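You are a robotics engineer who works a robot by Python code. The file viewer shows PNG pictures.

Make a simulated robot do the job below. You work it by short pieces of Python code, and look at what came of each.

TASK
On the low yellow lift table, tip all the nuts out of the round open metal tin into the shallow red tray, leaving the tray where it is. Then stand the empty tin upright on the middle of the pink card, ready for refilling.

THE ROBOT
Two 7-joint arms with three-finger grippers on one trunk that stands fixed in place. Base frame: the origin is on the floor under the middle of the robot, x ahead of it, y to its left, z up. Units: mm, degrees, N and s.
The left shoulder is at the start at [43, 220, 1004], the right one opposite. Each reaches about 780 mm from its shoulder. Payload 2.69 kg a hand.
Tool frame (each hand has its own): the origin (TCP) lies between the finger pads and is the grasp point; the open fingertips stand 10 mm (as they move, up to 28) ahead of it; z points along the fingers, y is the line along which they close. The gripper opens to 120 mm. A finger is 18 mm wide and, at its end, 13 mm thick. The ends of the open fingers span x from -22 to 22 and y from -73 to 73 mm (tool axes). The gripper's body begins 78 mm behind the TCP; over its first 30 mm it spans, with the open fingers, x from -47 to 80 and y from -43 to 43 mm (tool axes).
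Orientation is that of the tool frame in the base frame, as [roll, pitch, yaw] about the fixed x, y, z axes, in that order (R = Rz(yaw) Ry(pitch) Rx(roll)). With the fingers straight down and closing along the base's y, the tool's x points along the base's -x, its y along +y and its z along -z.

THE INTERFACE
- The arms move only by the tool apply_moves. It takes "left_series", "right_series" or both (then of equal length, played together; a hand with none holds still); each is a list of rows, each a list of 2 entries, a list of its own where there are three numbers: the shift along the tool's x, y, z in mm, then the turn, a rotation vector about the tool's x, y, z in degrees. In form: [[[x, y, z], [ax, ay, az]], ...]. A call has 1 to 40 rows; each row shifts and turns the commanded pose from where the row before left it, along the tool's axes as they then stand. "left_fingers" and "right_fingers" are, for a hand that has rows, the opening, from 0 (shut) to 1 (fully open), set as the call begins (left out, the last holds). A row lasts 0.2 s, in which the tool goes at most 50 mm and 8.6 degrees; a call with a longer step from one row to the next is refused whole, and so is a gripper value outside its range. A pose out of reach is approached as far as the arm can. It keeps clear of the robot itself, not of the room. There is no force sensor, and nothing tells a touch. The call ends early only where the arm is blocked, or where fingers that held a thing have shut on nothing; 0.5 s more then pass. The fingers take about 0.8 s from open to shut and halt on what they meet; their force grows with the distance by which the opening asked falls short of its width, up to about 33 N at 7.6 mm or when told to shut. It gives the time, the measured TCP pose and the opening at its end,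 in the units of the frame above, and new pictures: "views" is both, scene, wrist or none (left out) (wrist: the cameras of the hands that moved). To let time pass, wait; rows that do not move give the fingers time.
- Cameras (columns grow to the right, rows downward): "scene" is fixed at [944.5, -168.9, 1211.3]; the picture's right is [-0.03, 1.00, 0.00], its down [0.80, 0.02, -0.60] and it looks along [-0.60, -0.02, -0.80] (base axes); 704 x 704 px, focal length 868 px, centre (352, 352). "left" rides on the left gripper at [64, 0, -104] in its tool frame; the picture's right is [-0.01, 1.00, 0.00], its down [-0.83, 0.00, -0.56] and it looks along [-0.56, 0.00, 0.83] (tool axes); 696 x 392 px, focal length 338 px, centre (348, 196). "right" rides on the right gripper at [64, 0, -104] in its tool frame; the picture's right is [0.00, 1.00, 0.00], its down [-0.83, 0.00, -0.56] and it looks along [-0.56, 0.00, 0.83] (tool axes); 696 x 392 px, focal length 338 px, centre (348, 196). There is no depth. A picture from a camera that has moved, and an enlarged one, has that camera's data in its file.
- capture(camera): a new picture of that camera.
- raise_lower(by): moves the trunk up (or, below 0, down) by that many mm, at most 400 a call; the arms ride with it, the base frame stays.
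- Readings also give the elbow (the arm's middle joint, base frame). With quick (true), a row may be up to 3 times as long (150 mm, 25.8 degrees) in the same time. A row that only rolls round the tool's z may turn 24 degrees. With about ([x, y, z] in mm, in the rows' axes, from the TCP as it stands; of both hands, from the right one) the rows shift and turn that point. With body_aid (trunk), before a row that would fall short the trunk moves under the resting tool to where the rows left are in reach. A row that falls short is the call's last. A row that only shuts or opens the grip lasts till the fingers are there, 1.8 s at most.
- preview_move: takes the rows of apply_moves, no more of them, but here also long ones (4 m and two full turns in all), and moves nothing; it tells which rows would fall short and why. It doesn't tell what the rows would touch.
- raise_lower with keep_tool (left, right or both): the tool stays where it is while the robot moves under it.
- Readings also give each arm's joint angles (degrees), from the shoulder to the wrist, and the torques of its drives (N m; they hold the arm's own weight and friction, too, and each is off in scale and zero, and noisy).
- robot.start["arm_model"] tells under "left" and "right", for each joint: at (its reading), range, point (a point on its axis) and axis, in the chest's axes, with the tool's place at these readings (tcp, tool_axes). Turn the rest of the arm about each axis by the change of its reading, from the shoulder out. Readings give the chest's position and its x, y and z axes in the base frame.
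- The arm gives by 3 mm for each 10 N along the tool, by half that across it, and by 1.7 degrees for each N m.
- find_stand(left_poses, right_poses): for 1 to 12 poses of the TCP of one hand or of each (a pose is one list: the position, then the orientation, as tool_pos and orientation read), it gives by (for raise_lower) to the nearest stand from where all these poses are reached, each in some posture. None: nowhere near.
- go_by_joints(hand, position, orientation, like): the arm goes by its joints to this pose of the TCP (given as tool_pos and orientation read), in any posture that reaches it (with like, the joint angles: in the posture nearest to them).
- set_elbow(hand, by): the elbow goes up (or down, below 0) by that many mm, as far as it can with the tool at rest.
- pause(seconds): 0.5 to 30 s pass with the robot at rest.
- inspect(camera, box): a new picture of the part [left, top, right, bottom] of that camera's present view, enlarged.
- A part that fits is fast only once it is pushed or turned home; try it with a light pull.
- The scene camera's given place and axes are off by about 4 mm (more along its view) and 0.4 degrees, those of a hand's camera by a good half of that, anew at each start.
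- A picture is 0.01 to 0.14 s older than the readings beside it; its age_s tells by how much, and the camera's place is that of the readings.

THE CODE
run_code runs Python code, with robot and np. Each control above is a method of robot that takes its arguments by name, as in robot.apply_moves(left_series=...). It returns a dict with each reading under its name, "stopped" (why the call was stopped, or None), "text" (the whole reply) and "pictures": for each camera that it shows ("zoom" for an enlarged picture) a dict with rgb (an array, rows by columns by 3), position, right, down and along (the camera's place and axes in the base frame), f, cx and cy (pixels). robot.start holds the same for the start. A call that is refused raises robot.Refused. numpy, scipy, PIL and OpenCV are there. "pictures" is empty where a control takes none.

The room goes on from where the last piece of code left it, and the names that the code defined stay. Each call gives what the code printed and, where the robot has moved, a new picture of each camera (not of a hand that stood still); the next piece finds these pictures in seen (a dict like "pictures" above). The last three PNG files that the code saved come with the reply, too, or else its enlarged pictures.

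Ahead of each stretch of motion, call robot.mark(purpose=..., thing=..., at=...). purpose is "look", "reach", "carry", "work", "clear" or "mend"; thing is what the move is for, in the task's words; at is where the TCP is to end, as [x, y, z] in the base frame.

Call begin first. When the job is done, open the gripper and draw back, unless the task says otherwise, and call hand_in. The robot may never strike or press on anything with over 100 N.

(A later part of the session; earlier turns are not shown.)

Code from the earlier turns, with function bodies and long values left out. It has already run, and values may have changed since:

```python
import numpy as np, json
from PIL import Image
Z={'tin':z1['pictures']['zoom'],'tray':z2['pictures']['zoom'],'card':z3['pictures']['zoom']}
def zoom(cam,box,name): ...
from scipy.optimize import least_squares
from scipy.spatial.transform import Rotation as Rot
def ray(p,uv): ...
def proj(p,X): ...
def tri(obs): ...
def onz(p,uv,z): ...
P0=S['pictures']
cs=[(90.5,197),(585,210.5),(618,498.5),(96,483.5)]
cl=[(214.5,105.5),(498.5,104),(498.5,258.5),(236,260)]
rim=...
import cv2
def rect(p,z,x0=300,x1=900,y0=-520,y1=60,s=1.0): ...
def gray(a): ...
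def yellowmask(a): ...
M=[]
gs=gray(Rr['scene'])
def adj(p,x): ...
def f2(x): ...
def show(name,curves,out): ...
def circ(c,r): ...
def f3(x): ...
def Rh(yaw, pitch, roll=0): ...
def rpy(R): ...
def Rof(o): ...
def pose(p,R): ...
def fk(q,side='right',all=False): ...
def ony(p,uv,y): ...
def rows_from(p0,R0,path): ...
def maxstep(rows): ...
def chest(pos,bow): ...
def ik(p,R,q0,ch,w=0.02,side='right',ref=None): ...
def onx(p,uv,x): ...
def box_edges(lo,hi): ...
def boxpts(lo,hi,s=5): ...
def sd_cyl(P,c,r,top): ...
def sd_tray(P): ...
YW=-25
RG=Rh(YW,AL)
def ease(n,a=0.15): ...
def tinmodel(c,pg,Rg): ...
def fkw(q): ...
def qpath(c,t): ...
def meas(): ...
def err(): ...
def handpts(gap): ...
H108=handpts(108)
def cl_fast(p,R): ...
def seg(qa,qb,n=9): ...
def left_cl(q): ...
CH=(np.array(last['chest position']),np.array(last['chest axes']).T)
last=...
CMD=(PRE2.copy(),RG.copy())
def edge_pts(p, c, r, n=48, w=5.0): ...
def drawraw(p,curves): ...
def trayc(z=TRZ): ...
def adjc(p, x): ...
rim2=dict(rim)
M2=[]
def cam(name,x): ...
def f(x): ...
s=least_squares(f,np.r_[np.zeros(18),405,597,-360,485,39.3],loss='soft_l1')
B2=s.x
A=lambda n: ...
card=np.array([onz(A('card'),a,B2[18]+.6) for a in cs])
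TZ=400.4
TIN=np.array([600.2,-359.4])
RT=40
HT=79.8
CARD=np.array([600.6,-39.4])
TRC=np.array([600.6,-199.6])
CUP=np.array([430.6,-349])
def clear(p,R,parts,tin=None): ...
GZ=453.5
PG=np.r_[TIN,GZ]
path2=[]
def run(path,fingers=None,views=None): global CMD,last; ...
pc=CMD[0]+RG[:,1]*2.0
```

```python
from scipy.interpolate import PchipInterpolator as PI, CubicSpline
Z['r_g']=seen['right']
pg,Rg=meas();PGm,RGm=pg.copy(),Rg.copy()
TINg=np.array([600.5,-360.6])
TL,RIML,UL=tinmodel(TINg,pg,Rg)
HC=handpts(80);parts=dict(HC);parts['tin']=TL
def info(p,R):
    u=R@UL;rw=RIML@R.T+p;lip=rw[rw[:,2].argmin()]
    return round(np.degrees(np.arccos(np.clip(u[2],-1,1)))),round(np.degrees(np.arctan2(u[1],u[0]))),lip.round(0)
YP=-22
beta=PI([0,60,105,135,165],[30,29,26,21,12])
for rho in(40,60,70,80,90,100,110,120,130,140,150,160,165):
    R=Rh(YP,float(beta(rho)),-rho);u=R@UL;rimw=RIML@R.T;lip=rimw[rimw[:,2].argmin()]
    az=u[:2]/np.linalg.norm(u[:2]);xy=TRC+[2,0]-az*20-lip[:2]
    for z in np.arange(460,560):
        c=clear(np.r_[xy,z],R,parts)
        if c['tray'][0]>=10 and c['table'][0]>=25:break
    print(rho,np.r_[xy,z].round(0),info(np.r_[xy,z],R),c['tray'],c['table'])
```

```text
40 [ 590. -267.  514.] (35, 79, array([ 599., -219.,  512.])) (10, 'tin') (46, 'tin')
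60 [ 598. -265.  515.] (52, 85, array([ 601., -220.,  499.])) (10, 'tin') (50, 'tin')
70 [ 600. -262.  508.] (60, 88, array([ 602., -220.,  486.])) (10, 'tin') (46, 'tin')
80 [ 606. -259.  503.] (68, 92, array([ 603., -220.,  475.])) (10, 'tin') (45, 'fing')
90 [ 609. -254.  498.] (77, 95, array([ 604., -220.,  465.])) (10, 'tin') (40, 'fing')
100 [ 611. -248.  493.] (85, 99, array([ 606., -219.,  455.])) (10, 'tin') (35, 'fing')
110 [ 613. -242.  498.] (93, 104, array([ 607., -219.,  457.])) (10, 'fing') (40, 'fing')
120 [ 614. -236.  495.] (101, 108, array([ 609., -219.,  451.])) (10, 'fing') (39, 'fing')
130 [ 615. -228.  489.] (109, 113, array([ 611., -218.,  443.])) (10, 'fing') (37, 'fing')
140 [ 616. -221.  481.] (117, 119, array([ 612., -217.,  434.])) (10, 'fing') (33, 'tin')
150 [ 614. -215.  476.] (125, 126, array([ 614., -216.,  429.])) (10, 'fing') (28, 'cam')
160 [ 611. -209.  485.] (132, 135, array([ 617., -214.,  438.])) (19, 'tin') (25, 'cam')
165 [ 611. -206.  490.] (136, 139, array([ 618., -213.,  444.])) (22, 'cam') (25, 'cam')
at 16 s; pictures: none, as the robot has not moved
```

```python
K=np.array([[0,0,-25,*CMD[0]],[1,0,-25,*(CMD[0]+[0,0,5])],[3,3,-25,599,-357,481],[6,18,-24,599,-332,511],[9,38,-23,599,-296,522],[12,58,-22,600,-271,518],[14,71,-22,603,-262,511.5],[16,79,-22,606,-259,507.5]])
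sp=PI(K[:,0],K[:,1:])
path3=[(sp(i)[2:],Rh(sp(i)[1],float(beta(sp(i)[0])),-sp(i)[0])) for i in range(1,17)]
KP=np.array([[79,606,-259,507.5],[90,609,-254,503.5],[100,611,-248,501],[110,613,-242,498.5],[120,614,-236,495],[130,615,-229,490.5],[140,615,-222,486.5],[150,614,-215,485.5],[160,612,-209,488],[165,611,-206,491]])
spp=PI(KP[:,0],KP[:,1:])
def pour(rho): return (spp(rho),Rh(YP,float(beta(rho)),-rho))
path4=[pour(79+(155-79)*t) for t in ease(28,0.1)]
for p,R in path3+path4[::3]: print(p.round(0),info(p,R),clear(p,R,parts))
print(maxstep(rows_from(*CMD,path3+path4)))
print(robot.preview_move(right_series=rows_from(*CMD,path3+path4[1::2]+[pour(165)]))['text'])
q=np.array(last['right_joint angles'])
for i,(p,R) in enumerate(path3+path4):
    q,e,el=ik(p,R,q,CH,w=0.1)
    if i%6==1: print(q.round(0),el.round(0),left_cl(q).round(0))
```

```text
[ 599. -361.  458.] (0, 128, array([ 575., -328.,  485.])) {'cup': (17, 'body'), 'tray': (26, 'fing'), 'table': (4, 'tin'), 'wall': (76, 'fing')}
[ 599. -360.  469.] (1, 72, array([ 610., -320.,  494.])) {'cup': (25, 'body'), 'tray': (32, 'fing'), 'table': (14, 'tin'), 'wall': (77, 'fing')}
[ 599. -357.  481.] (3, 68, array([ 613., -317.,  505.])) {'cup': (35, 'body'), 'tray': (38, 'tin'), 'table': (25, 'tin'), 'wall': (81, 'fing')}
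[ 599. -351.  492.] (6, 68, array([ 615., -311.,  514.])) {'cup': (45, 'body'), 'tray': (35, 'tin'), 'table': (34, 'tin'), 'wall': (87, 'fing')}
[ 599. -342.  503.] (10, 69, array([ 613., -300.,  521.])) {'cup': (56, 'body'), 'tray': (31, 'tin'), 'table': (43, 'tin'), 'wall': (98, 'fing')}
[ 599. -332.  511.] (16, 71, array([ 611., -287.,  525.])) {'cup': (66, 'body'), 'tray': (28, 'tin'), 'table': (48, 'tin'), 'wall': (107, 'fing')}
[ 599. -320.  516.] (21, 73, array([ 612., -275.,  526.])) {'cup': (74, 'body'), 'tray': (24, 'tin'), 'table': (51, 'tin'), 'wall': (117, 'fing')}
[ 599. -308.  520.] (27, 75, array([ 609., -261.,  525.])) {'cup': (80, 'tin'), 'tray': (21, 'tin'), 'table': (54, 'tin'), 'wall': (129, 'fing')}
[ 599. -296.  522.] (33, 78, array([ 610., -249.,  522.])) {'cup': (82, 'tin'), 'tray': (18, 'tin'), 'table': (54, 'tin'), 'wall': (140, 'tin')}
[ 599. -286.  521.] (39, 80, array([ 607., -239.,  517.])) {'cup': (84, 'tin'), 'tray': (16, 'tin'), 'table': (54, 'tin'), 'wall': (148, 'tin')}
[ 599. -278.  520.] (44, 82, array([ 604., -231.,  510.])) {'cup': (87, 'tin'), 'tray': (14, 'tin'), 'table': (53, 'tin'), 'wall': (155, 'tin')}
[ 600. -271.  518.] (50, 84, array([ 604., -225.,  504.])) {'cup': (89, 'tin'), 'tray': (14, 'tin'), 'table': (52, 'tin'), 'wall': (161, 'tin')}
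[ 601. -266.  515.] (56, 87, array([ 602., -221.,  496.])) {'cup': (92, 'body'), 'tray': (13, 'tin'), 'table': (51, 'tin'), 'wall': (166, 'tin')}
[ 603. -262.  512.] (61, 89, array([ 604., -220.,  489.])) {'cup': (93, 'body'), 'tray': (13, 'tin'), 'table': (50, 'tin'), 'wall': (170, 'tin')}
[ 604. -260.  509.] (65, 90, array([ 604., -219.,  484.])) {'cup': (93, 'body'), 'tray': (14, 'tin'), 'table': (49, 'tin'), 'wall': (173, 'tin')}
[ 606. -259.  508.] (68, 91, array([ 604., -220.,  480.])) {'cup': (94, 'body'), 'tray': (14, 'tin'), 'table': (49, 'fing'), 'wall': (174, 'tin')}
[ 606. -259.  507.] (68, 92, array([ 603., -220.,  479.])) {'cup': (94, 'body'), 'tray': (14, 'tin'), 'table': (49, 'fing'), 'wall': (175, 'tin')}
[ 608. -255.  504.] (75, 94, array([ 605., -220.,  472.])) {'cup': (97, 'body'), 'tray': (15, 'tin'), 'table': (46, 'fing'), 'wall': (180, 'tin')}
[ 610. -250.  502.] (82, 98, array([ 603., -219.,  466.])) {'cup': (96, 'body'), 'tray': (13, 'fing'), 'table': (43, 'fing'), 'wall': (187, 'tin')}
[ 612. -245.  500.] (89, 101, array([ 605., -219.,  460.])) {'cup': (98, 'body'), 'tray': (11, 'fing'), 'table': (41, 'fing'), 'wall': (192, 'tin')}
[ 613. -240.  497.] (96, 105, array([ 607., -219.,  454.])) {'cup': (99, 'body'), 'tray': (10, 'fing'), 'table': (40, 'fing'), 'wall': (195, 'tin')}
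[ 614. -234.  494.] (103, 110, array([ 608., -219.,  449.])) {'cup': (101, 'body'), 'tray': (10, 'fing'), 'table': (39, 'fing'), 'wall': (198, 'tin')}
[ 615. -228.  490.] (110, 114, array([ 610., -219.,  443.])) {'cup': (105, 'body'), 'tray': (11, 'fing'), 'table': (39, 'fing'), 'wall': (203, 'tin')}
[ 615. -222.  486.] (117, 120, array([ 611., -218.,  439.])) {'cup': (107, 'fing'), 'tray': (13, 'fing'), 'table': (39, 'tin'), 'wall': (209, 'tin')}
[ 614. -216.  486.] (124, 126, array([ 612., -218.,  438.])) {'cup': (110, 'fing'), 'tray': (17, 'fing'), 'table': (38, 'tin'), 'wall': (216, 'tin')}
[ 613. -212.  486.] (128, 130, array([ 616., -215.,  439.])) {'cup': (112, 'fing'), 'tray': (19, 'tin'), 'table': (32, 'cam'), 'wall': (221, 'tin')}
(np.float64(14.212390287422616), np.float64(7.050589605404152))
every row is in reach
[126.  32.  27.  87.   9.  58. 147.] [ 329. -362.  817.] 242.0
[139.  21.  18.  98.  19.  61. 123.] [ 349. -314.  876.] 178.0
[138.   3.   9.  96.  27.  59.  96.] [ 364. -230.  878.] 127.0
[137.  -3.   4.  93.  30.  57.  85.] [ 365. -201.  868.] 110.0
[135. -10.  -1.  90.  33.  56.  72.] [ 362. -170.  858.] 91.0
[132. -16.  -6.  88.  37.  56.  59.] [ 356. -141.  842.] 78.0
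[127. -22. -11.  84.  43.  57.  44.] [ 347. -117.  819.] 74.0
[124. -23. -11.  81.  45.  62.  28.] [ 343. -112.  805.] 78.0
at 16 s; pictures: scene
```

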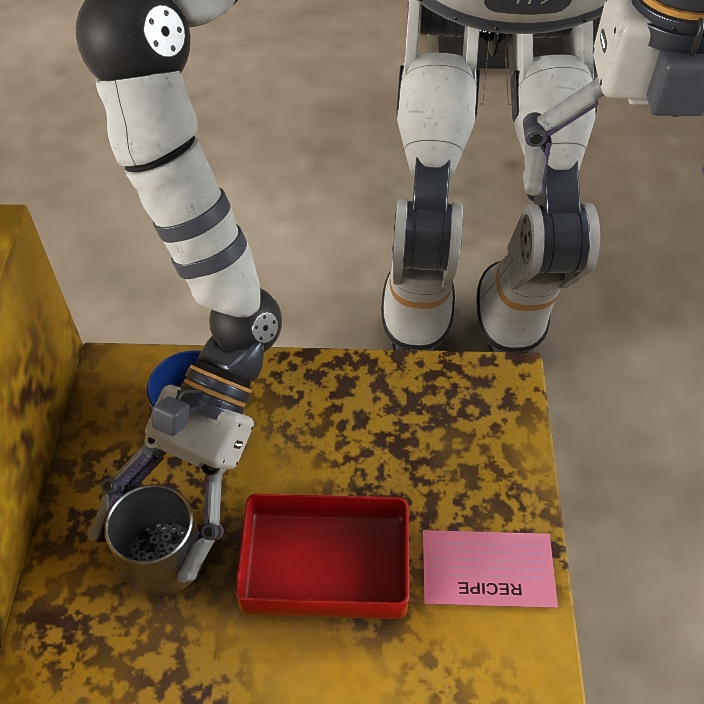

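```python
robot.mark(purpose='carry',thing='round open metal tin',at=[float(v) for v in path3[-1][0]])
run(path3)
zoom('scene',[160,390,440,670],'p1')
p,R=meas();print(info(p,R),clear(p,R,parts))
im=drawraw(A('p1'),[RIML@R.T+p,TL[:80]@R.T+p,trayc()]);Image.fromarray(im).save('p1.png')
```

```text
time_s: 20.0
right_tool_pos: [606.2, -259.6, 508.3]
right_orientation: [118.6, -9.5, 62.8]
right_finger_gap: 79.2
right_joint angles: [137.6, -0.4, 6.1, 94.4, 28.1, 58.1, 91.2]
right_joint torques: [24.8, -0.86, 0.76, -3.17, -0.19, 1.23, -0.14]
right_elbow: [365.9, -214.9, 872.7]
right joints allow a turn about the tool's z of: [180.0, -60.0]
trunk travel left (down, up): [-212.0, 226.0]
chest position: [59.0, 1.6, 855.5]
chest axes: [[0.8061, 0.0001, -0.5917], [0.0, 1.0, 0.0001], [0.5917, -0.0001, 0.8061]]
stopped None
err [ 0.2 -0.6  0.8] [-0.154  0.111  0.041]
p1 (704, 704, 3) 2183.6 482.7 -95.5
(68, 91, array([ 604., -220.,  481.])) {'cup': (94, 'body'), 'tray': (15, 'tin'), 'table': (50, 'fing'), 'wall': (174, 'tin')}
at 20 s; pictures: scene, right, p1.png
```

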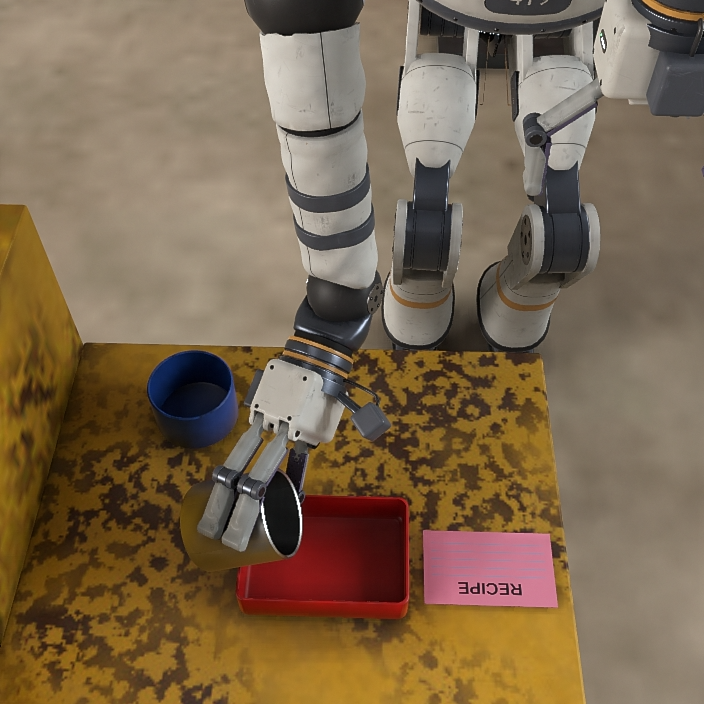

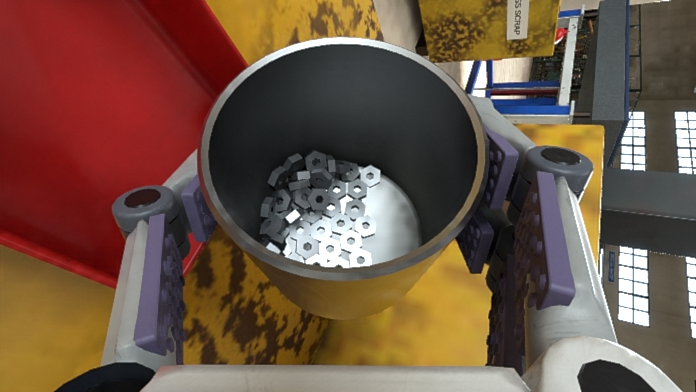

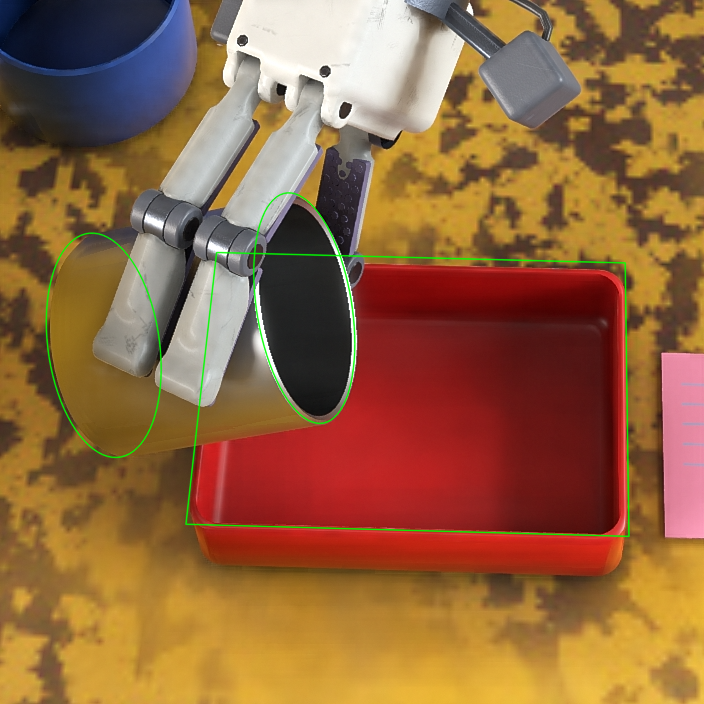

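```python
print(robot.preview_move(right_series=rows_from(*CMD,path4+[pour(160),pour(165)]))['text'])
print(robot.preview_move(right_series=[[[0,0,0],[0,0,-5]]]*20)['text'])
for yend in(-22,-15,-10):
    q=np.array(last['right_joint angles'])
    for i,t in enumerate(ease(28,0.1)):
        rho=79+(155-79)*t
        q,e,el=ik(spp(rho),Rh(YP+(yend-YP)*t,float(beta(rho)),-rho),q,CH,w=0.1)
        if i%5==2: print(yend,round(rho),q.round(0),el.round(0),left_cl(q).round(0))
```

```text
every row is in reach
every row is in reach
-22 85 [137.  -3.   4.  93.  29.  57.  87.] [ 365. -205.  870.] 113.0
-22 99 [136.  -8.   0.  91.  32.  56.  77.] [ 363. -179.  862.] 96.0
-22 114 [134. -13.  -4.  89.  35.  55.  66.] [ 359. -154.  851.] 83.0
-22 129 [130. -19.  -8.  86.  39.  56.  54.] [ 353. -132.  834.] 75.0
-22 143 [126. -23. -13.  83.  44.  57.  41.] [ 344. -112.  815.] 75.0
-22 155 [124. -23. -11.  81.  45.  62.  28.] [ 343. -112.  805.] 78.0
-15 85 [137.  -2.   4.  94.  28.  57.  87.] [ 365. -206.  870.] 114.0
-15 99 [136.  -8.  -0.  92.  29.  56.  78.] [ 363. -182.  863.] 99.0
-15 114 [134. -13.  -5.  91.  30.  56.  69.] [ 360. -158.  852.] 87.0
-15 129 [130. -18. -10.  88.  32.  57.  58.] [ 354. -136.  835.] 78.0
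-15 143 [126. -22. -15.  86.  34.  59.  47.] [ 346. -116.  815.] 77.0
-15 155 [124. -23. -15.  85.  35.  64.  35.] [ 343. -113.  804.] 79.0
-10 85 [137.  -2.   4.  94.  28.  57.  88.] [ 365. -207.  870.] 114.0
-10 99 [136.  -7.  -1.  93.  27.  57.  79.] [ 364. -184.  863.] 102.0
-10 114 [134. -12.  -6.  91.  26.  57.  70.] [ 360. -161.  852.] 90.0
-10 129 [130. -17. -11.  90.  26.  58.  61.] [ 355. -140.  835.] 81.0
-10 143 [126. -21. -16.  88.  28.  61.  51.] [ 348. -121.  815.] 78.0
-10 155 [123. -23. -18.  87.  29.  65.  40.] [ 344. -115.  802.] 80.0
at 20 s; pictures: scene
```

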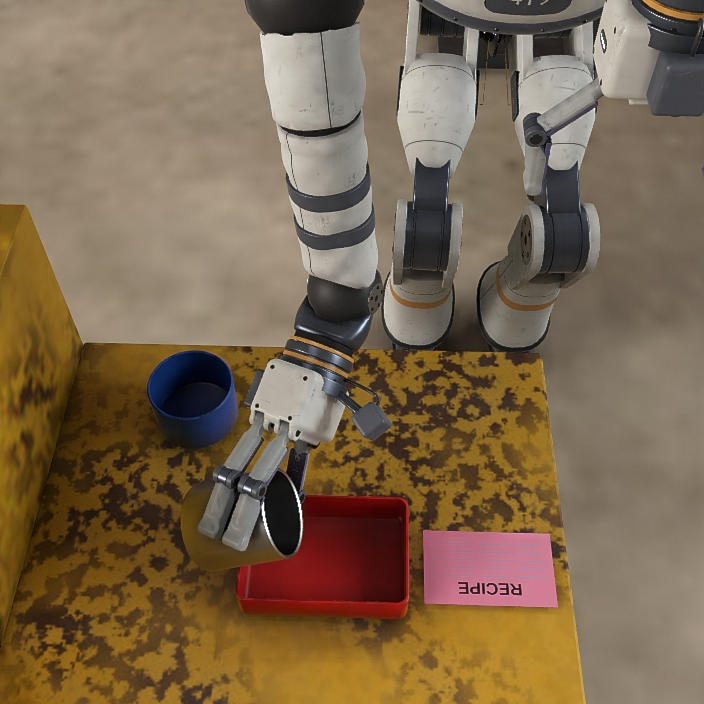

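```python
robot.mark(purpose='work',thing='nuts from the tin into the red tray',at=[float(v) for v in path4[-1][0]])
run(path4+[path4[-1]]*2)
zoom('scene',[190,400,470,680],'p2')
p,R=meas();print(info(p,R),clear(p,R,parts))
```

```text
time_s: 26.5
right_tool_pos: [611.8, -211.6, 487.5]
right_orientation: [122.9, 60.7, 97.4]
right_finger_gap: 79.2
right_joint angles: [124.7, -11.4, 3.2, 81.3, 35.1, 70.7, 18.0]
right_joint torques: [23.06, -0.18, -0.24, -2.93, -0.16, 1.13, -0.08]
right_elbow: [358.5, -159.5, 808.2]
right joints allow a turn about the tool's z of: [240.0, -50.0]
trunk travel left (down, up): [-212.0, 226.0]
chest position: [58.8, 1.7, 855.9]
chest axes: [[0.8064, 0.0, -0.5913], [0.0, 1.0, 0.0], [0.5913, 0.0, 0.8064]]
stopped None
err [-1.283  0.342  1.212] [ 0.178 -0.148 -0.091]
p2 (704, 704, 3) 2183.6 407.3 -120.7
(128, 130, array([ 612., -216.,  440.])) {'cup': (112, 'fing'), 'tray': (21, 'tin'), 'table': (33, 'cam'), 'wall': (222, 'tin')}
at 27 s; pictures: scene, right, p2.png
```

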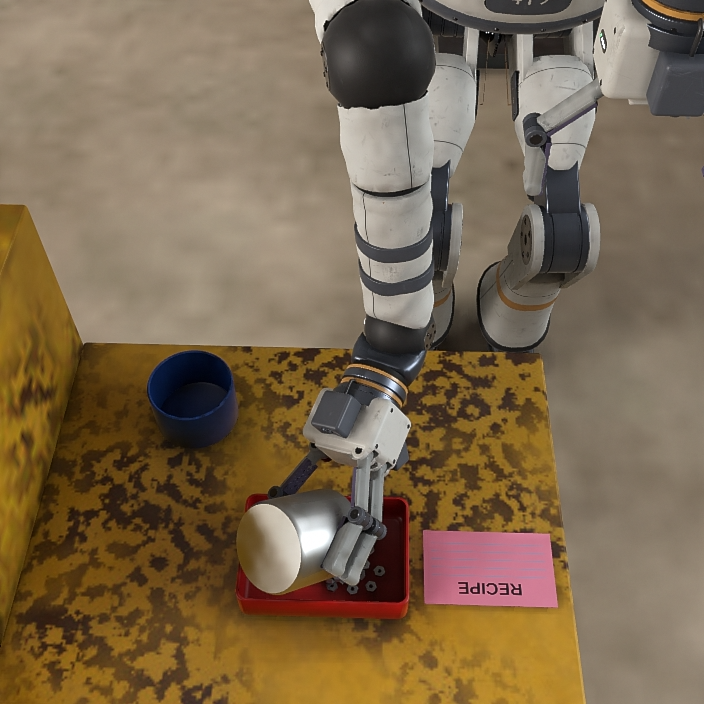

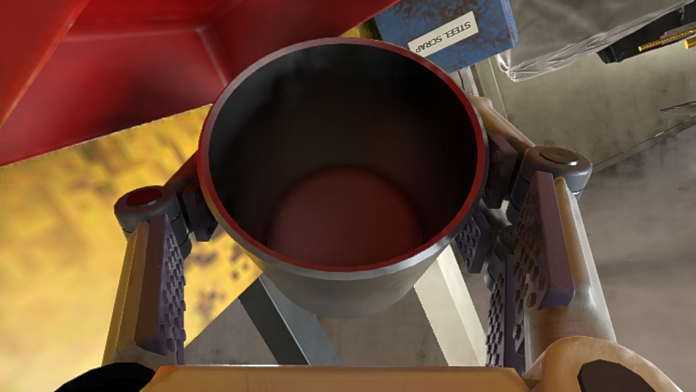

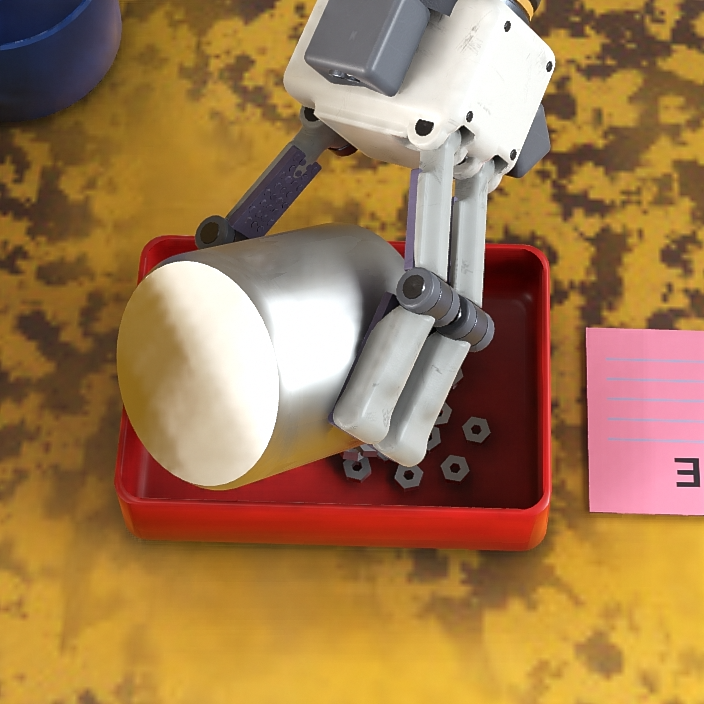

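```python
p=zoom('right',[130,30,560,280],'in')
Image.fromarray((255*(p['rgb']/255.)**0.5).astype(np.uint8)).resize((1044,588)).save('in.png')
# placing pose: tin centred on the card, upright
YC=-15
RP=Rot.from_euler('z',YC-YW,degrees=True).as_matrix()@RG
off=TL[:79].mean(0)      # tin's bottom centre in the tool frame
PP=np.r_[CARD,TZ+0.6]-RP@off;print(PP,off)
K=np.array([[0,155,-22,*CMD[0]],[1,152,-22,613,-211,490],[3,139,-22,613,-204,502],[6,115,-21,612,-184,516],[9,91,-20,610,-155,524],[12,67,-19,607,-122,528],[15,43,-17.5,604,-90,526],[18,20,-16,602,-61,512],[21,3,-15,PP[0],PP[1]-3,491],[23,0,YC,PP[0],PP[1],475],[25,0,YC,PP[0],PP[1],PP[2]+12]])
sp=PI(K[:,0],K[:,1:])
path5=[(sp(i)[2:],Rh(sp(i)[1],float(beta(sp(i)[0])),-sp(i)[0])) for i in range(1,26)]
for p,R in path5: print(p.round(0),info(p,R)[0],clear(p,R,parts))
print(maxstep(rows_from(*CMD,path5)))
print(robot.preview_move(right_series=rows_from(*CMD,path5+[(PP,RP)]))['text'])
q=np.array(last['right_joint angles'])
for i,(p,R) in enumerate(path5+[(PP,RP),(PP-RP[:,2]*90+[0,0,20],RP)]):
    q,e,el=ik(p,R,q,CH,w=0.1)
    if i%3==2: print(q.round(0),el.round(0),left_cl(q).round(0))
print(clear(PP,RP,handpts(102),CARD))
```

```text
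in (392, 696, 3) 530.6 352.7 260.3
[601.183 -40.232 454.702] [-46.897  -0.652  26.177]
[ 613. -211.  490.] 126 {'cup': (114, 'fing'), 'tray': (22, 'tin'), 'table': (40, 'cam'), 'wall': (221, 'tin')}
[ 613. -208.  496.] 122 {'cup': (118, 'fing'), 'tray': (26, 'tin'), 'table': (48, 'tin'), 'wall': (223, 'tin')}
[ 613. -204.  502.] 116 {'cup': (125, 'fing'), 'tray': (29, 'fing'), 'table': (54, 'tin'), 'wall': (227, 'tin')}
[ 613. -199.  507.] 110 {'cup': (131, 'fing'), 'tray': (31, 'fing'), 'table': (56, 'fing'), 'wall': (232, 'tin')}
[ 612. -192.  512.] 104 {'cup': (139, 'body'), 'tray': (33, 'fing'), 'table': (58, 'fing'), 'wall': (240, 'tin')}
[ 612. -184.  516.] 97 {'cup': (147, 'body'), 'tray': (35, 'fing'), 'table': (59, 'fing'), 'wall': (250, 'tin')}
[ 611. -175.  519.] 91 {'cup': (154, 'tin'), 'tray': (38, 'fing'), 'table': (61, 'fing'), 'wall': (261, 'tin')}
[ 611. -165.  522.] 84 {'cup': (158, 'tin'), 'tray': (41, 'fing'), 'table': (63, 'fing'), 'wall': (272, 'tin')}
[ 610. -155.  524.] 78 {'cup': (163, 'tin'), 'tray': (34, 'fing'), 'table': (66, 'fing'), 'wall': (281, 'tin')}
[ 609. -144.  526.] 71 {'cup': (169, 'tin'), 'tray': (30, 'fing'), 'table': (67, 'fing'), 'wall': (290, 'tin')}
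[ 608. -133.  527.] 64 {'cup': (176, 'tin'), 'tray': (29, 'fing'), 'table': (67, 'tin'), 'wall': (299, 'tin')}
[ 607. -122.  528.] 58 {'cup': (184, 'tin'), 'tray': (32, 'tin'), 'table': (65, 'tin'), 'wall': (309, 'tin')}
[ 606. -111.  528.] 51 {'cup': (192, 'tin'), 'tray': (22, 'tin'), 'table': (62, 'tin'), 'wall': (320, 'tin')}
[ 605. -100.  527.] 44 {'cup': (200, 'tin'), 'tray': (23, 'tin'), 'table': (60, 'tin'), 'wall': (332, 'tin')}
[604. -90. 526.] 37 {'cup': (209, 'tin'), 'tray': (31, 'tin'), 'table': (58, 'tin'), 'wall': (344, 'tin')}
[603. -80. 523.] 30 {'cup': (218, 'tin'), 'tray': (36, 'tin'), 'table': (56, 'tin'), 'wall': (357, 'fing')}
[603. -70. 518.] 23 {'cup': (228, 'tin'), 'tray': (35, 'tin'), 'table': (52, 'tin'), 'wall': (367, 'fing')}
[602. -61. 512.] 17 {'cup': (231, 'fing'), 'tray': (31, 'tin'), 'table': (48, 'tin'), 'wall': (377, 'fing')}
[602. -54. 506.] 11 {'cup': (234, 'fing'), 'tray': (27, 'tin'), 'table': (45, 'tin'), 'wall': (386, 'fing')}
[601. -47. 499.] 6 {'cup': (237, 'fing'), 'tray': (29, 'tin'), 'table': (40, 'tin'), 'wall': (394, 'fing')}
[601. -43. 491.] 3 {'cup': (240, 'fing'), 'tray': (31, 'fing'), 'table': (35, 'tin'), 'wall': (397, 'fing')}
[601. -41. 482.] 1 {'cup': (241, 'fing'), 'tray': (28, 'fing'), 'table': (28, 'tin'), 'wall': (398, 'fing')}
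[601. -40. 475.] 0 {'cup': (242, 'fing'), 'tray': (26, 'fing'), 'table': (21, 'tin'), 'wall': (399, 'fing')}
[601. -40. 470.] 0 {'cup': (242, 'fing'), 'tray': (26, 'fing'), 'table': (16, 'tin'), 'wall': (399, 'fing')}
[601. -40. 467.] 0 {'cup': (242, 'fing'), 'tray': (25, 'fing'), 'table': (13, 'tin'), 'wall': (399, 'fing')}
(np.float64(11.378032270406987), np.float64(8.2058270363864))
every row is in reach
[131.  -8.  10.  87.  34.  68.  28.] [ 363. -177.  837.] 90.0
[134.  -2.  19.  90.  33.  67.  43.] [ 366. -201.  857.] 84.0
[134.   1.  28.  91.  34.  69.  58.] [ 366. -214.  856.] 75.0
[131.   3.  37.  89.  33.  73.  74.] [ 367. -219.  844.] 63.0
[126.   3.  45.  87.  31.  76.  91.] [ 366. -218.  823.] 61.0
[120.   2.  52.  82.  27.  77. 108.] [ 362. -210.  792.] 68.0
[113.   1.  55.  76.  22.  77. 122.] [ 355. -201.  763.] 83.0
[110.  -1.  55.  71.  20.  75. 125.] [ 349. -193.  746.] 96.0
[115.   1.  58.  94.  23.  94. 129.] [ 357. -200.  773.] 92.0
{'cup': (230, 'fing'), 'tray': (15, 'fing'), 'table': (27, 'fing'), 'wall': (390, 'fing'), 'tin': (5, 'fing')}
at 27 s; pictures: scene, in.png
```

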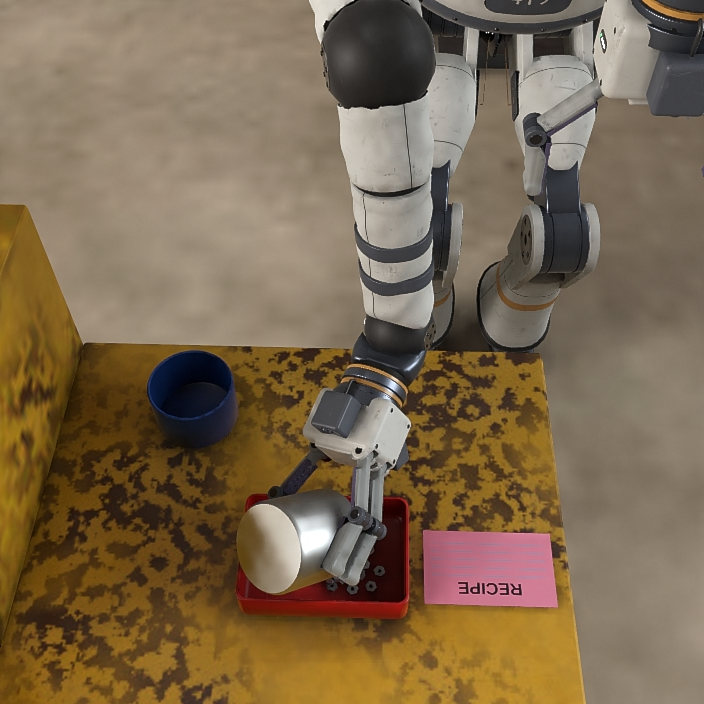

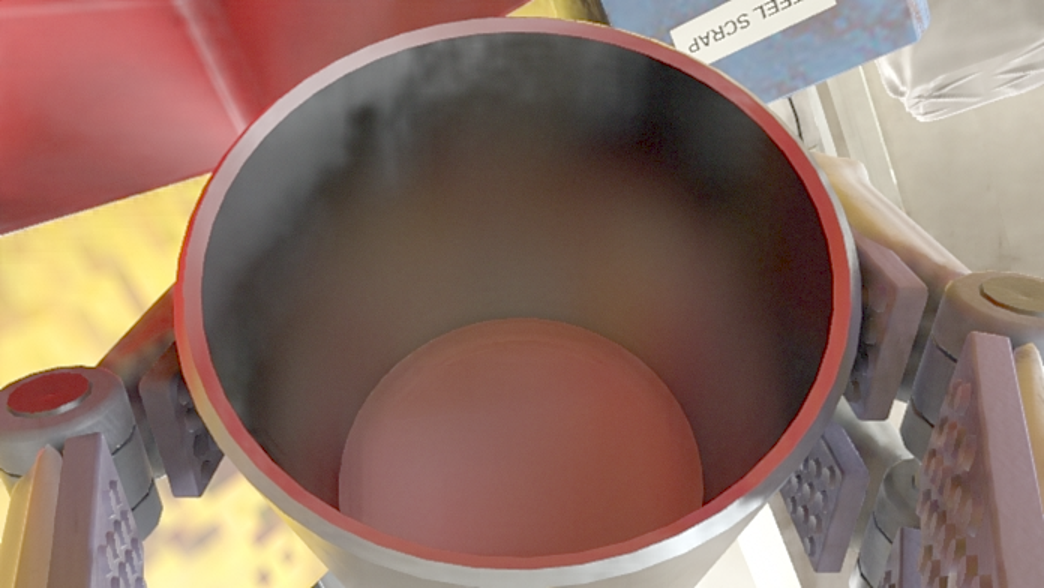

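```python
robot.mark(purpose='carry',thing='empty tin to the middle of the pink card',at=[float(v) for v in PP])
run(path5)
zoom('scene',[220,450,430,660],'tray2')
zoom('scene',[390,440,610,660],'p3')
p,R=meas();print(info(p,R),clear(p,R,parts),'bottom',R@off+p)
im=drawraw(A('p3'),[RIML@R.T+p,TL[:80]@R.T+p,np.vstack([card,card[:1]])]);Image.fromarray(im).save('p3.png')
```

```text
time_s: 32.0
right_tool_pos: [598.7, -39.8, 468.1]
right_orientation: [179.7, -60.0, -14.7]
right_finger_gap: 79.2
right_joint angles: [108.5, -0.6, 56.4, 70.2, 19.0, 75.4, 124.0]
right_joint torques: [23.39, -2.97, 6.32, -0.86, -0.94, 0.63, -0.14]
right_elbow: [344.8, -195.2, 743.7]
right joints allow a turn about the tool's z of: [100.0, -150.0]
trunk travel left (down, up): [-212.0, 226.0]
chest position: [58.8, 1.7, 855.9]
chest axes: [[0.8064, 0.0, -0.5913], [0.0, 1.0, 0.0], [0.5913, 0.0, 0.8064]]
stopped None
err [-2.483  0.432  1.398] [-0.145  0.038  0.04 ]
tray2 (704, 704, 3) 2911.5 442.5 -328.5
p3 (704, 704, 3) 2779.1 -121.6 -281.6
(0, 102, array([590.,   0., 494.])) {'cup': (241, 'fing'), 'tray': (26, 'fing'), 'table': (14, 'tin'), 'wall': (399, 'fing')} bottom [598.08  -39.105 414.396]
at 32 s; pictures: scene, right, tray2.png, p3.png
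```

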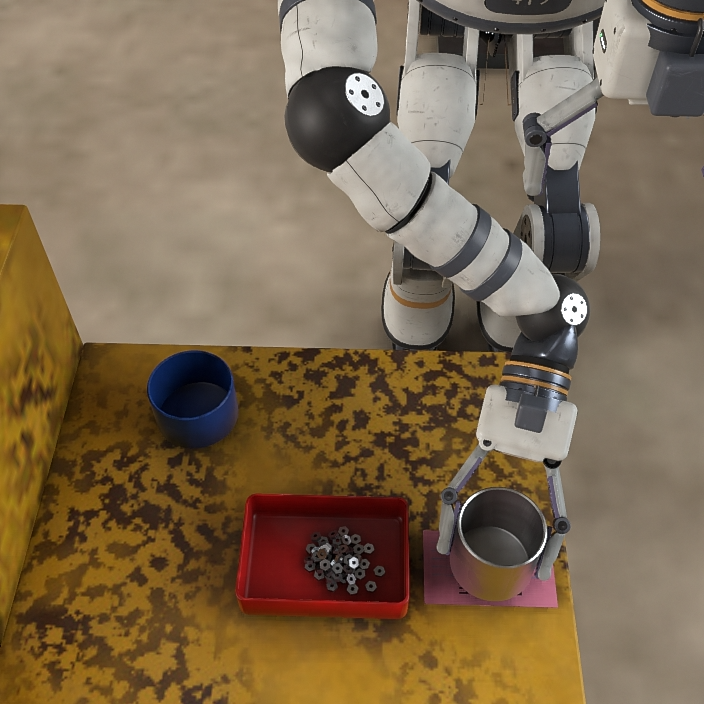

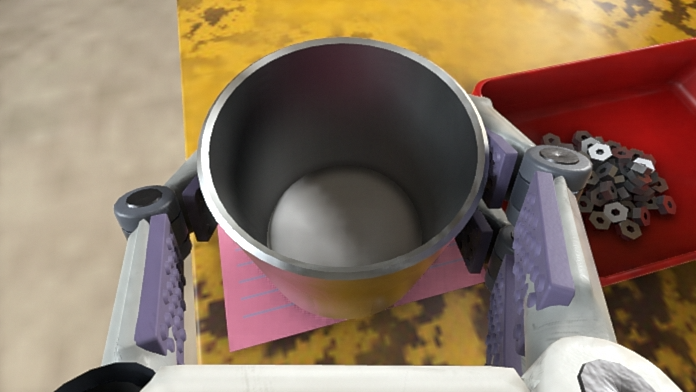

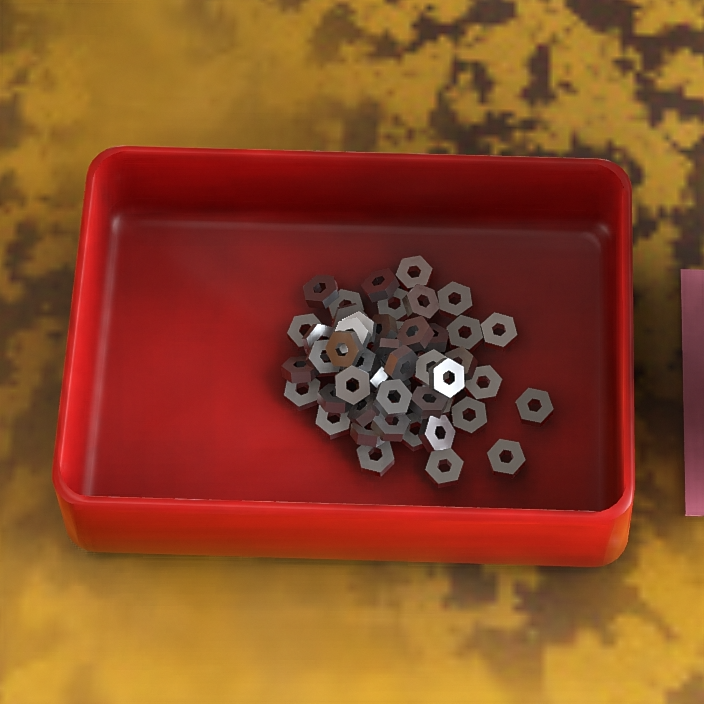

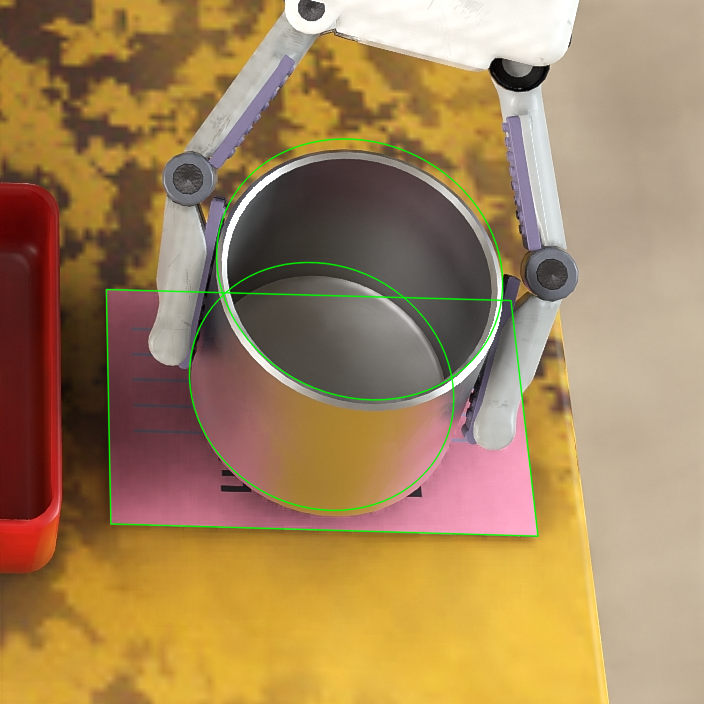

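```python
Z['r_pl']=seen['right']
pts=[(220,270),(350,150),(504,285),(372,411)]
for z in(490,492.8,494.2):
    s=least_squares(lambda x:[np.hypot(*(onz(A('p3'),uv,z)[:2]-x[:2]))-x[2] for uv in pts],[600,-40,40]);print(z,s.x)
gs2=gray(rect(A('scene'),TZ))
def pnp(name,ok):
    pc=A(name);g=gray(rect(pc,TZ));L=[]
    for i in range(50,415,8):
        for j in range(45,545,8):
            h=12;m=9
            t=gs2[i-h:i+h,j-h:j+h];w=g[i-h-m:i+h+m,j-h-m:j+h+m];X=300+i;Y=-520+j
            if t.min()<5 or w.min()<5 or t.std()<5 or not ok(X,Y): continue
            c=cv2.matchTemplate(w,t,cv2.TM_CCOEFF_NORMED);_,mx,_,(a,b)=cv2.minMaxLoc(c)
            if mx<0.88 or a in(0,2*m) or b in (0,2*m): continue
            da=0.5*(c[b,a-1]-c[b,a+1])/(c[b,a-1]-2*c[b,a]+c[b,a+1]);db=0.5*(c[b-1,a]-c[b+1,a])/(c[b-1,a]-2*c[b,a]+c[b+1,a])
            L.append(([X,Y],proj(pc,[X+b+db-m,Y+a+da-m,TZ])))
    s=least_squares(lambda x:np.r_[np.ravel([onz(adj(pc,x),uv,TZ)[:2]-X for X,uv in L]),x[3:]/0.1],np.zeros(6),loss='soft_l1',f_scale=0.5)
    print(name,len(L),s.x,np.median(np.abs(s.fun)))
pnp('r_g',lambda X,Y:not(505<X<665 and -445<Y<40))
pnp('r_pl',lambda X,Y:Y<22 and not(510<X<668 and -445<Y<-105))
```

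```text
490 [599.456 -37.511  39.952]
492.8 [600.823 -38.013  39.796]
494.2 [601.506 -38.264  39.719]
r_g 38 [-0.189  0.369  0.223 -0.057 -0.017  0.024] 0.1791669082243743
r_pl 30 [ 1.08   0.066  0.527  0.002 -0.014  0.041] 1.345574031733804
at 32 s; pictures: none, as the robot has not moved
```

```python
c0=CMD[0].copy();dv=np.array([0.3,-0.8,-13.5])
robot.mark(purpose='carry',thing='empty tin to the middle of the pink card',at=[float(v) for v in c0+dv])
run([(c0+dv*t,RP) for t in(0.3,0.65,0.88,1.0)])
zoom('scene',[390,440,610,660],'p4')
im=drawraw(A('p4'),[circ([*card.mean(0)[:2],TZ+0.5+HT],40),circ([*card.mean(0)[:2],TZ+0.5],40)]);Image.fromarray(np.hstack([Z['p4']['rgb'],im])).save('p4.png')
```

```text
time_s: 33.0
right_tool_pos: [601.5, -40.8, 456.4]
right_orientation: [179.7, -60.0, -14.9]
right_finger_gap: 79.2
right_joint angles: [106.9, -1.2, 55.9, 67.6, 18.1, 74.0, 124.4]
right_joint torques: [18.47, -2.95, 5.31, -0.41, -0.41, 0.15, -0.14]
right_elbow: [346.4, -190.7, 734.3]
right joints allow a turn about the tool's z of: [100.0, -150.0]
trunk travel left (down, up): [-212.0, 226.0]
chest position: [58.5, 1.7, 856.0]
chest axes: [[0.8067, 0.0, -0.5909], [0.0, 1.0, 0.0], [0.5909, 0.0, 0.8067]]
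stopped None
err [0.017 0.232 3.198] [-0.145  0.039 -0.16 ]
p4 (704, 704, 3) 2779.1 -121.6 -281.6
at 33 s; pictures: scene, right, p4.png
```

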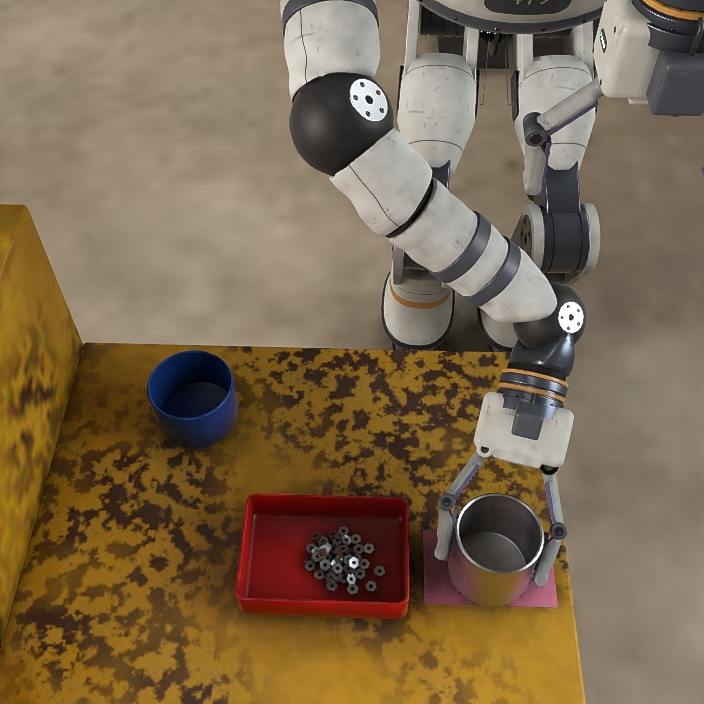

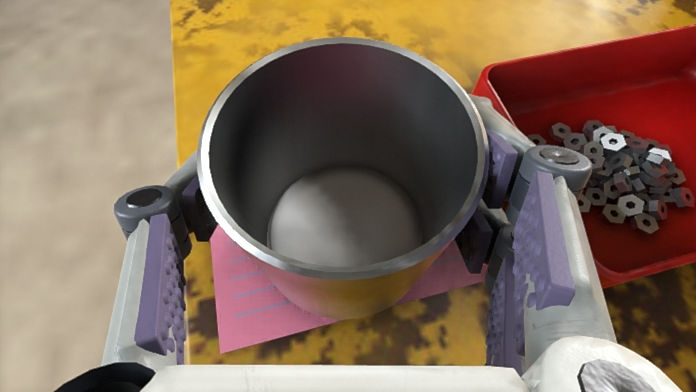

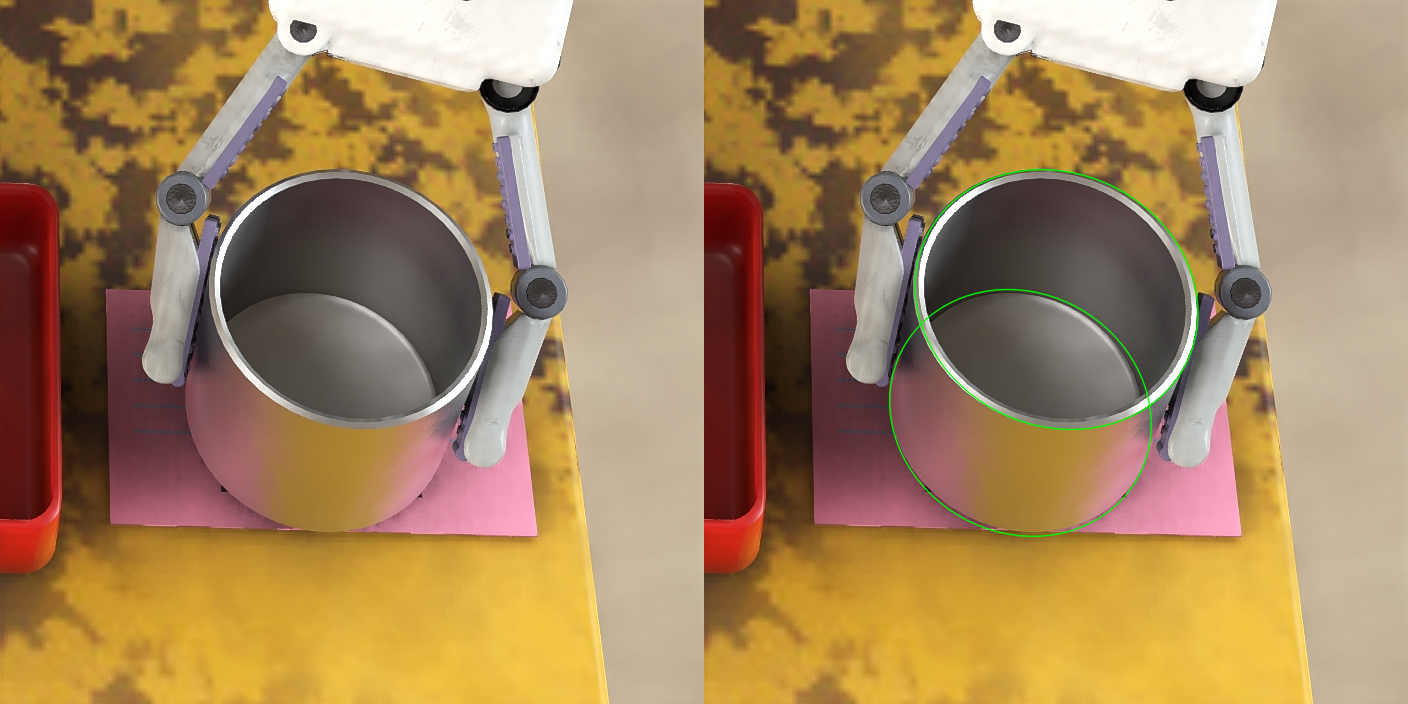

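```python
c0=CMD[0].copy();end=c0-RP[:,2]*100+[0,0,35]
path6=[((1-t)**2*c0+2*t*(1-t)*(c0-RP[:,2]*55+[0,0,5])+t*t*end,RP) for t in ease(8,0.35)]
q=np.array(last['right_joint angles'])
for p,R in path6:
    q,e,el=ik(p,R,q,CH,w=0.1);print(p.round(0),clear(p,R,handpts(106),CARD),left_cl(q).round(0),q.round(0))
pv=robot.preview_move(right_series=rows_from(*CMD,path6))['text'];print(pv)
assert 'every row' in pv
robot.mark(purpose='clear',thing='empty tin on the pink card',at=[float(v) for v in end])
run([(c0,RP)],fingers=0.88)
if last['right_finger_gap']>100: run(path6)
zoom('scene',[220,440,610,660],'fin')
```

```text
[596. -40. 457.] {'cup': (226, 'fing'), 'tray': (14, 'fing'), 'table': (30, 'fing'), 'wall': (388, 'fing'), 'tin': (9, 'fing')} 108.0 [107.  -1.  56.  69.  18.  75. 125.]
[586. -37. 465.] {'cup': (225, 'fing'), 'tray': (18, 'fing'), 'table': (38, 'fing'), 'wall': (391, 'fing'), 'tin': (12, 'fing')} 106.0 [108.  -0.  56.  73.  18.  78. 125.]
[572. -33. 477.] {'cup': (225, 'fing'), 'tray': (25, 'fing'), 'table': (51, 'fing'), 'wall': (395, 'fing'), 'tin': (13, 'fing')} 102.0 [110.   0.  57.  79.  19.  82. 126.]
[558. -29. 491.] {'cup': (226, 'fing'), 'tray': (36, 'fing'), 'table': (64, 'fing'), 'wall': (399, 'fing'), 'tin': (21, 'fing')} 98.0 [111.   1.  58.  84.  20.  86. 126.]
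[544. -26. 505.] {'cup': (228, 'fing'), 'tray': (52, 'fing'), 'table': (79, 'fing'), 'wall': (403, 'fing'), 'tin': (34, 'fing')} 95.0 [113.   2.  58.  89.  21.  90. 127.]
[531. -22. 521.] {'cup': (232, 'fing'), 'tray': (71, 'fing'), 'table': (94, 'fing'), 'wall': (406, 'fing'), 'tin': (50, 'fing')} 92.0 [114.   2.  60.  94.  22.  94. 127.]
[522. -20. 533.] {'cup': (235, 'fing'), 'tray': (85, 'fing'), 'table': (106, 'fing'), 'wall': (408, 'fing'), 'tin': (62, 'fing')} 91.0 [115.   2.  60.  97.  23.  96. 127.]
[518. -19. 538.] {'cup': (236, 'fing'), 'tray': (92, 'fing'), 'table': (112, 'fing'), 'wall': (410, 'fing'), 'tin': (68, 'fing')} 90.0 [116.   2.  61.  98.  23.  98. 127.]
every row is in reach
time_s: 33.8
right_tool_pos: [602.1, -40.9, 453.5]
right_orientation: [179.8, -59.8, -14.9]
right_finger_gap: 105.1
right_joint angles: [106.5, -1.4, 55.8, 66.9, 18.0, 73.6, 124.5]
right_joint torques: [21.32, -3.17, 5.71, -0.29, -0.93, 0.58, -0.15]
right_elbow: [340.4, -191.3, 730.0]
right joints allow a turn about the tool's z of: [100.0, -150.0]
trunk travel left (down, up): [-212.0, 226.0]
chest position: [58.8, 1.7, 855.8]
chest axes: [[0.8064, 0.0, -0.5913], [0.0, 1.0, 0.0], [0.5913, 0.0, 0.8064]]
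stopped None
err [0.617 0.132 0.298] [-0.045  0.219 -0.073]
time_s: 35.8
right_tool_pos: [518.8, -17.9, 538.3]
right_orientation: [179.8, -59.8, -14.8]
right_finger_gap: 105.1
right_joint angles: [116.6, 1.6, 60.2, 98.0, 24.1, 97.0, 127.9]
right_joint torques: [19.84, -2.13, 7.26, 0.02, -0.83, 0.66, -0.15]
right_elbow: [358.2, -204.5, 782.8]
right joints allow a turn about the tool's z of: [110.0, -130.0]
trunk travel left (down, up): [-212.0, 226.0]
chest position: [58.9, 1.7, 855.4]
chest axes: [[0.8062, 0.0, -0.5917], [0.0, 1.0, 0.0], [0.5917, 0.0, 0.8062]]
stopped None
err [0.968 0.717 0.098] [-0.046  0.219  0.027]
fin (704, 704, 3) 1567.7 238.3 68.6
at 36 s; pictures: scene, right, fin.png
```

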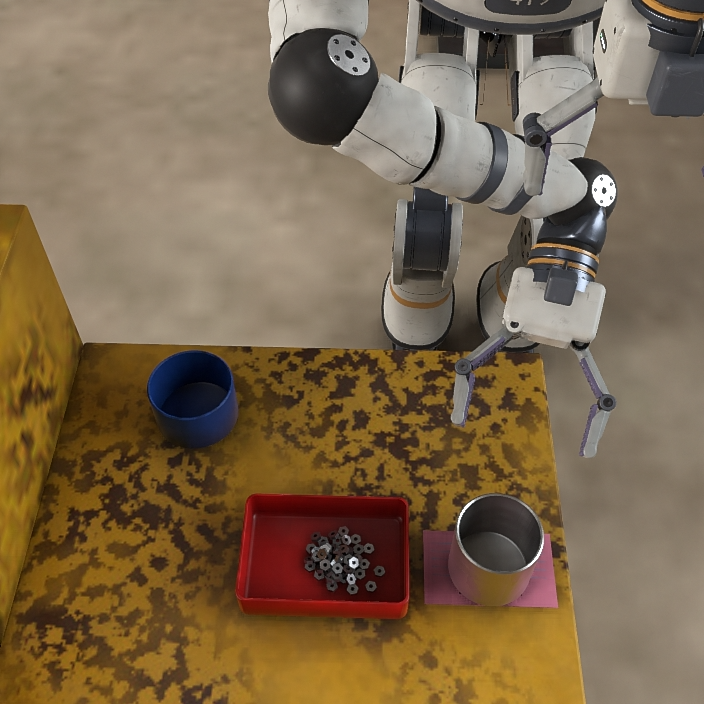

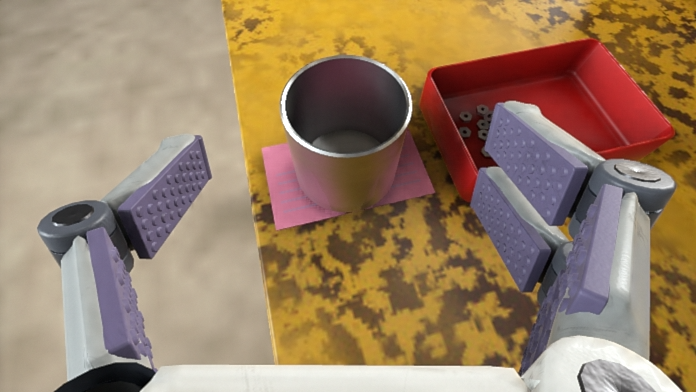

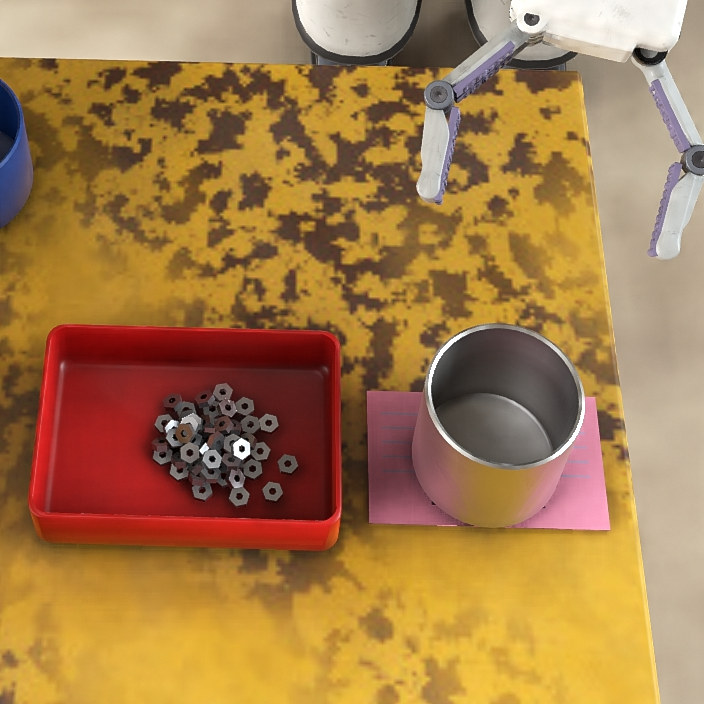

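```python
a=cv2.GaussianBlur(P0['scene']['rgb'].astype(np.float32),(0,0),1);b=cv2.GaussianBlur(seen['scene']['rgb'].astype(np.float32),(0,0),1)
b*=a[620:,50:500].mean()/b[620:,50:500].mean()
Image.fromarray(np.clip(np.abs(a-b).max(2)*6,0,255).astype(np.uint8)).save('diff.png')
s=least_squares(lambda x:[np.hypot(*(onz(A('fin'),uv,TZ+0.5+HT)[:2]-x[:2]))-x[2] for uv in[(425,388),(498,323.5),(585,400),(511,468)]],[600,-40,40]);print(s.x,card.mean(0))
```

```text
[600.593 -39.372  39.796] [600.818 -39.137 400.952]
at 36 s; pictures: diff.png
```

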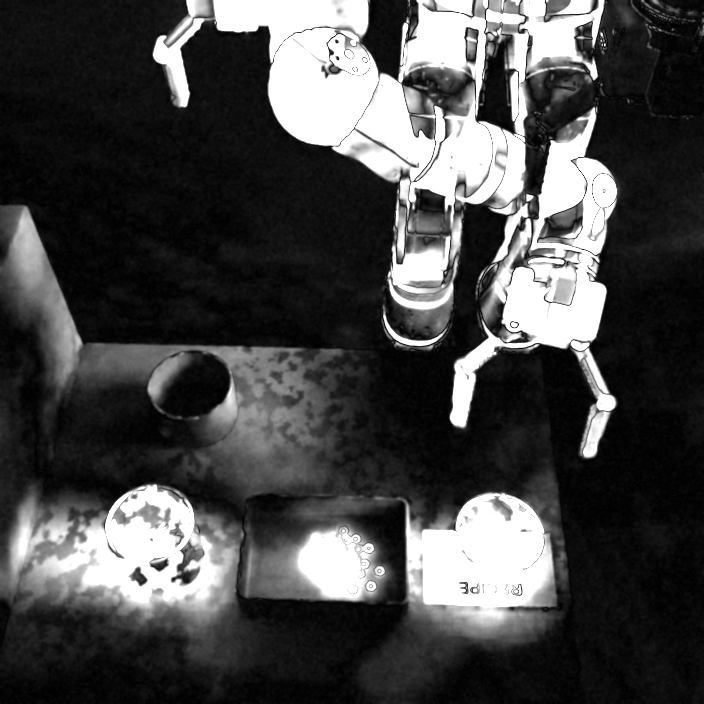

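Request:
hand_in()

```text
Handed in.
```

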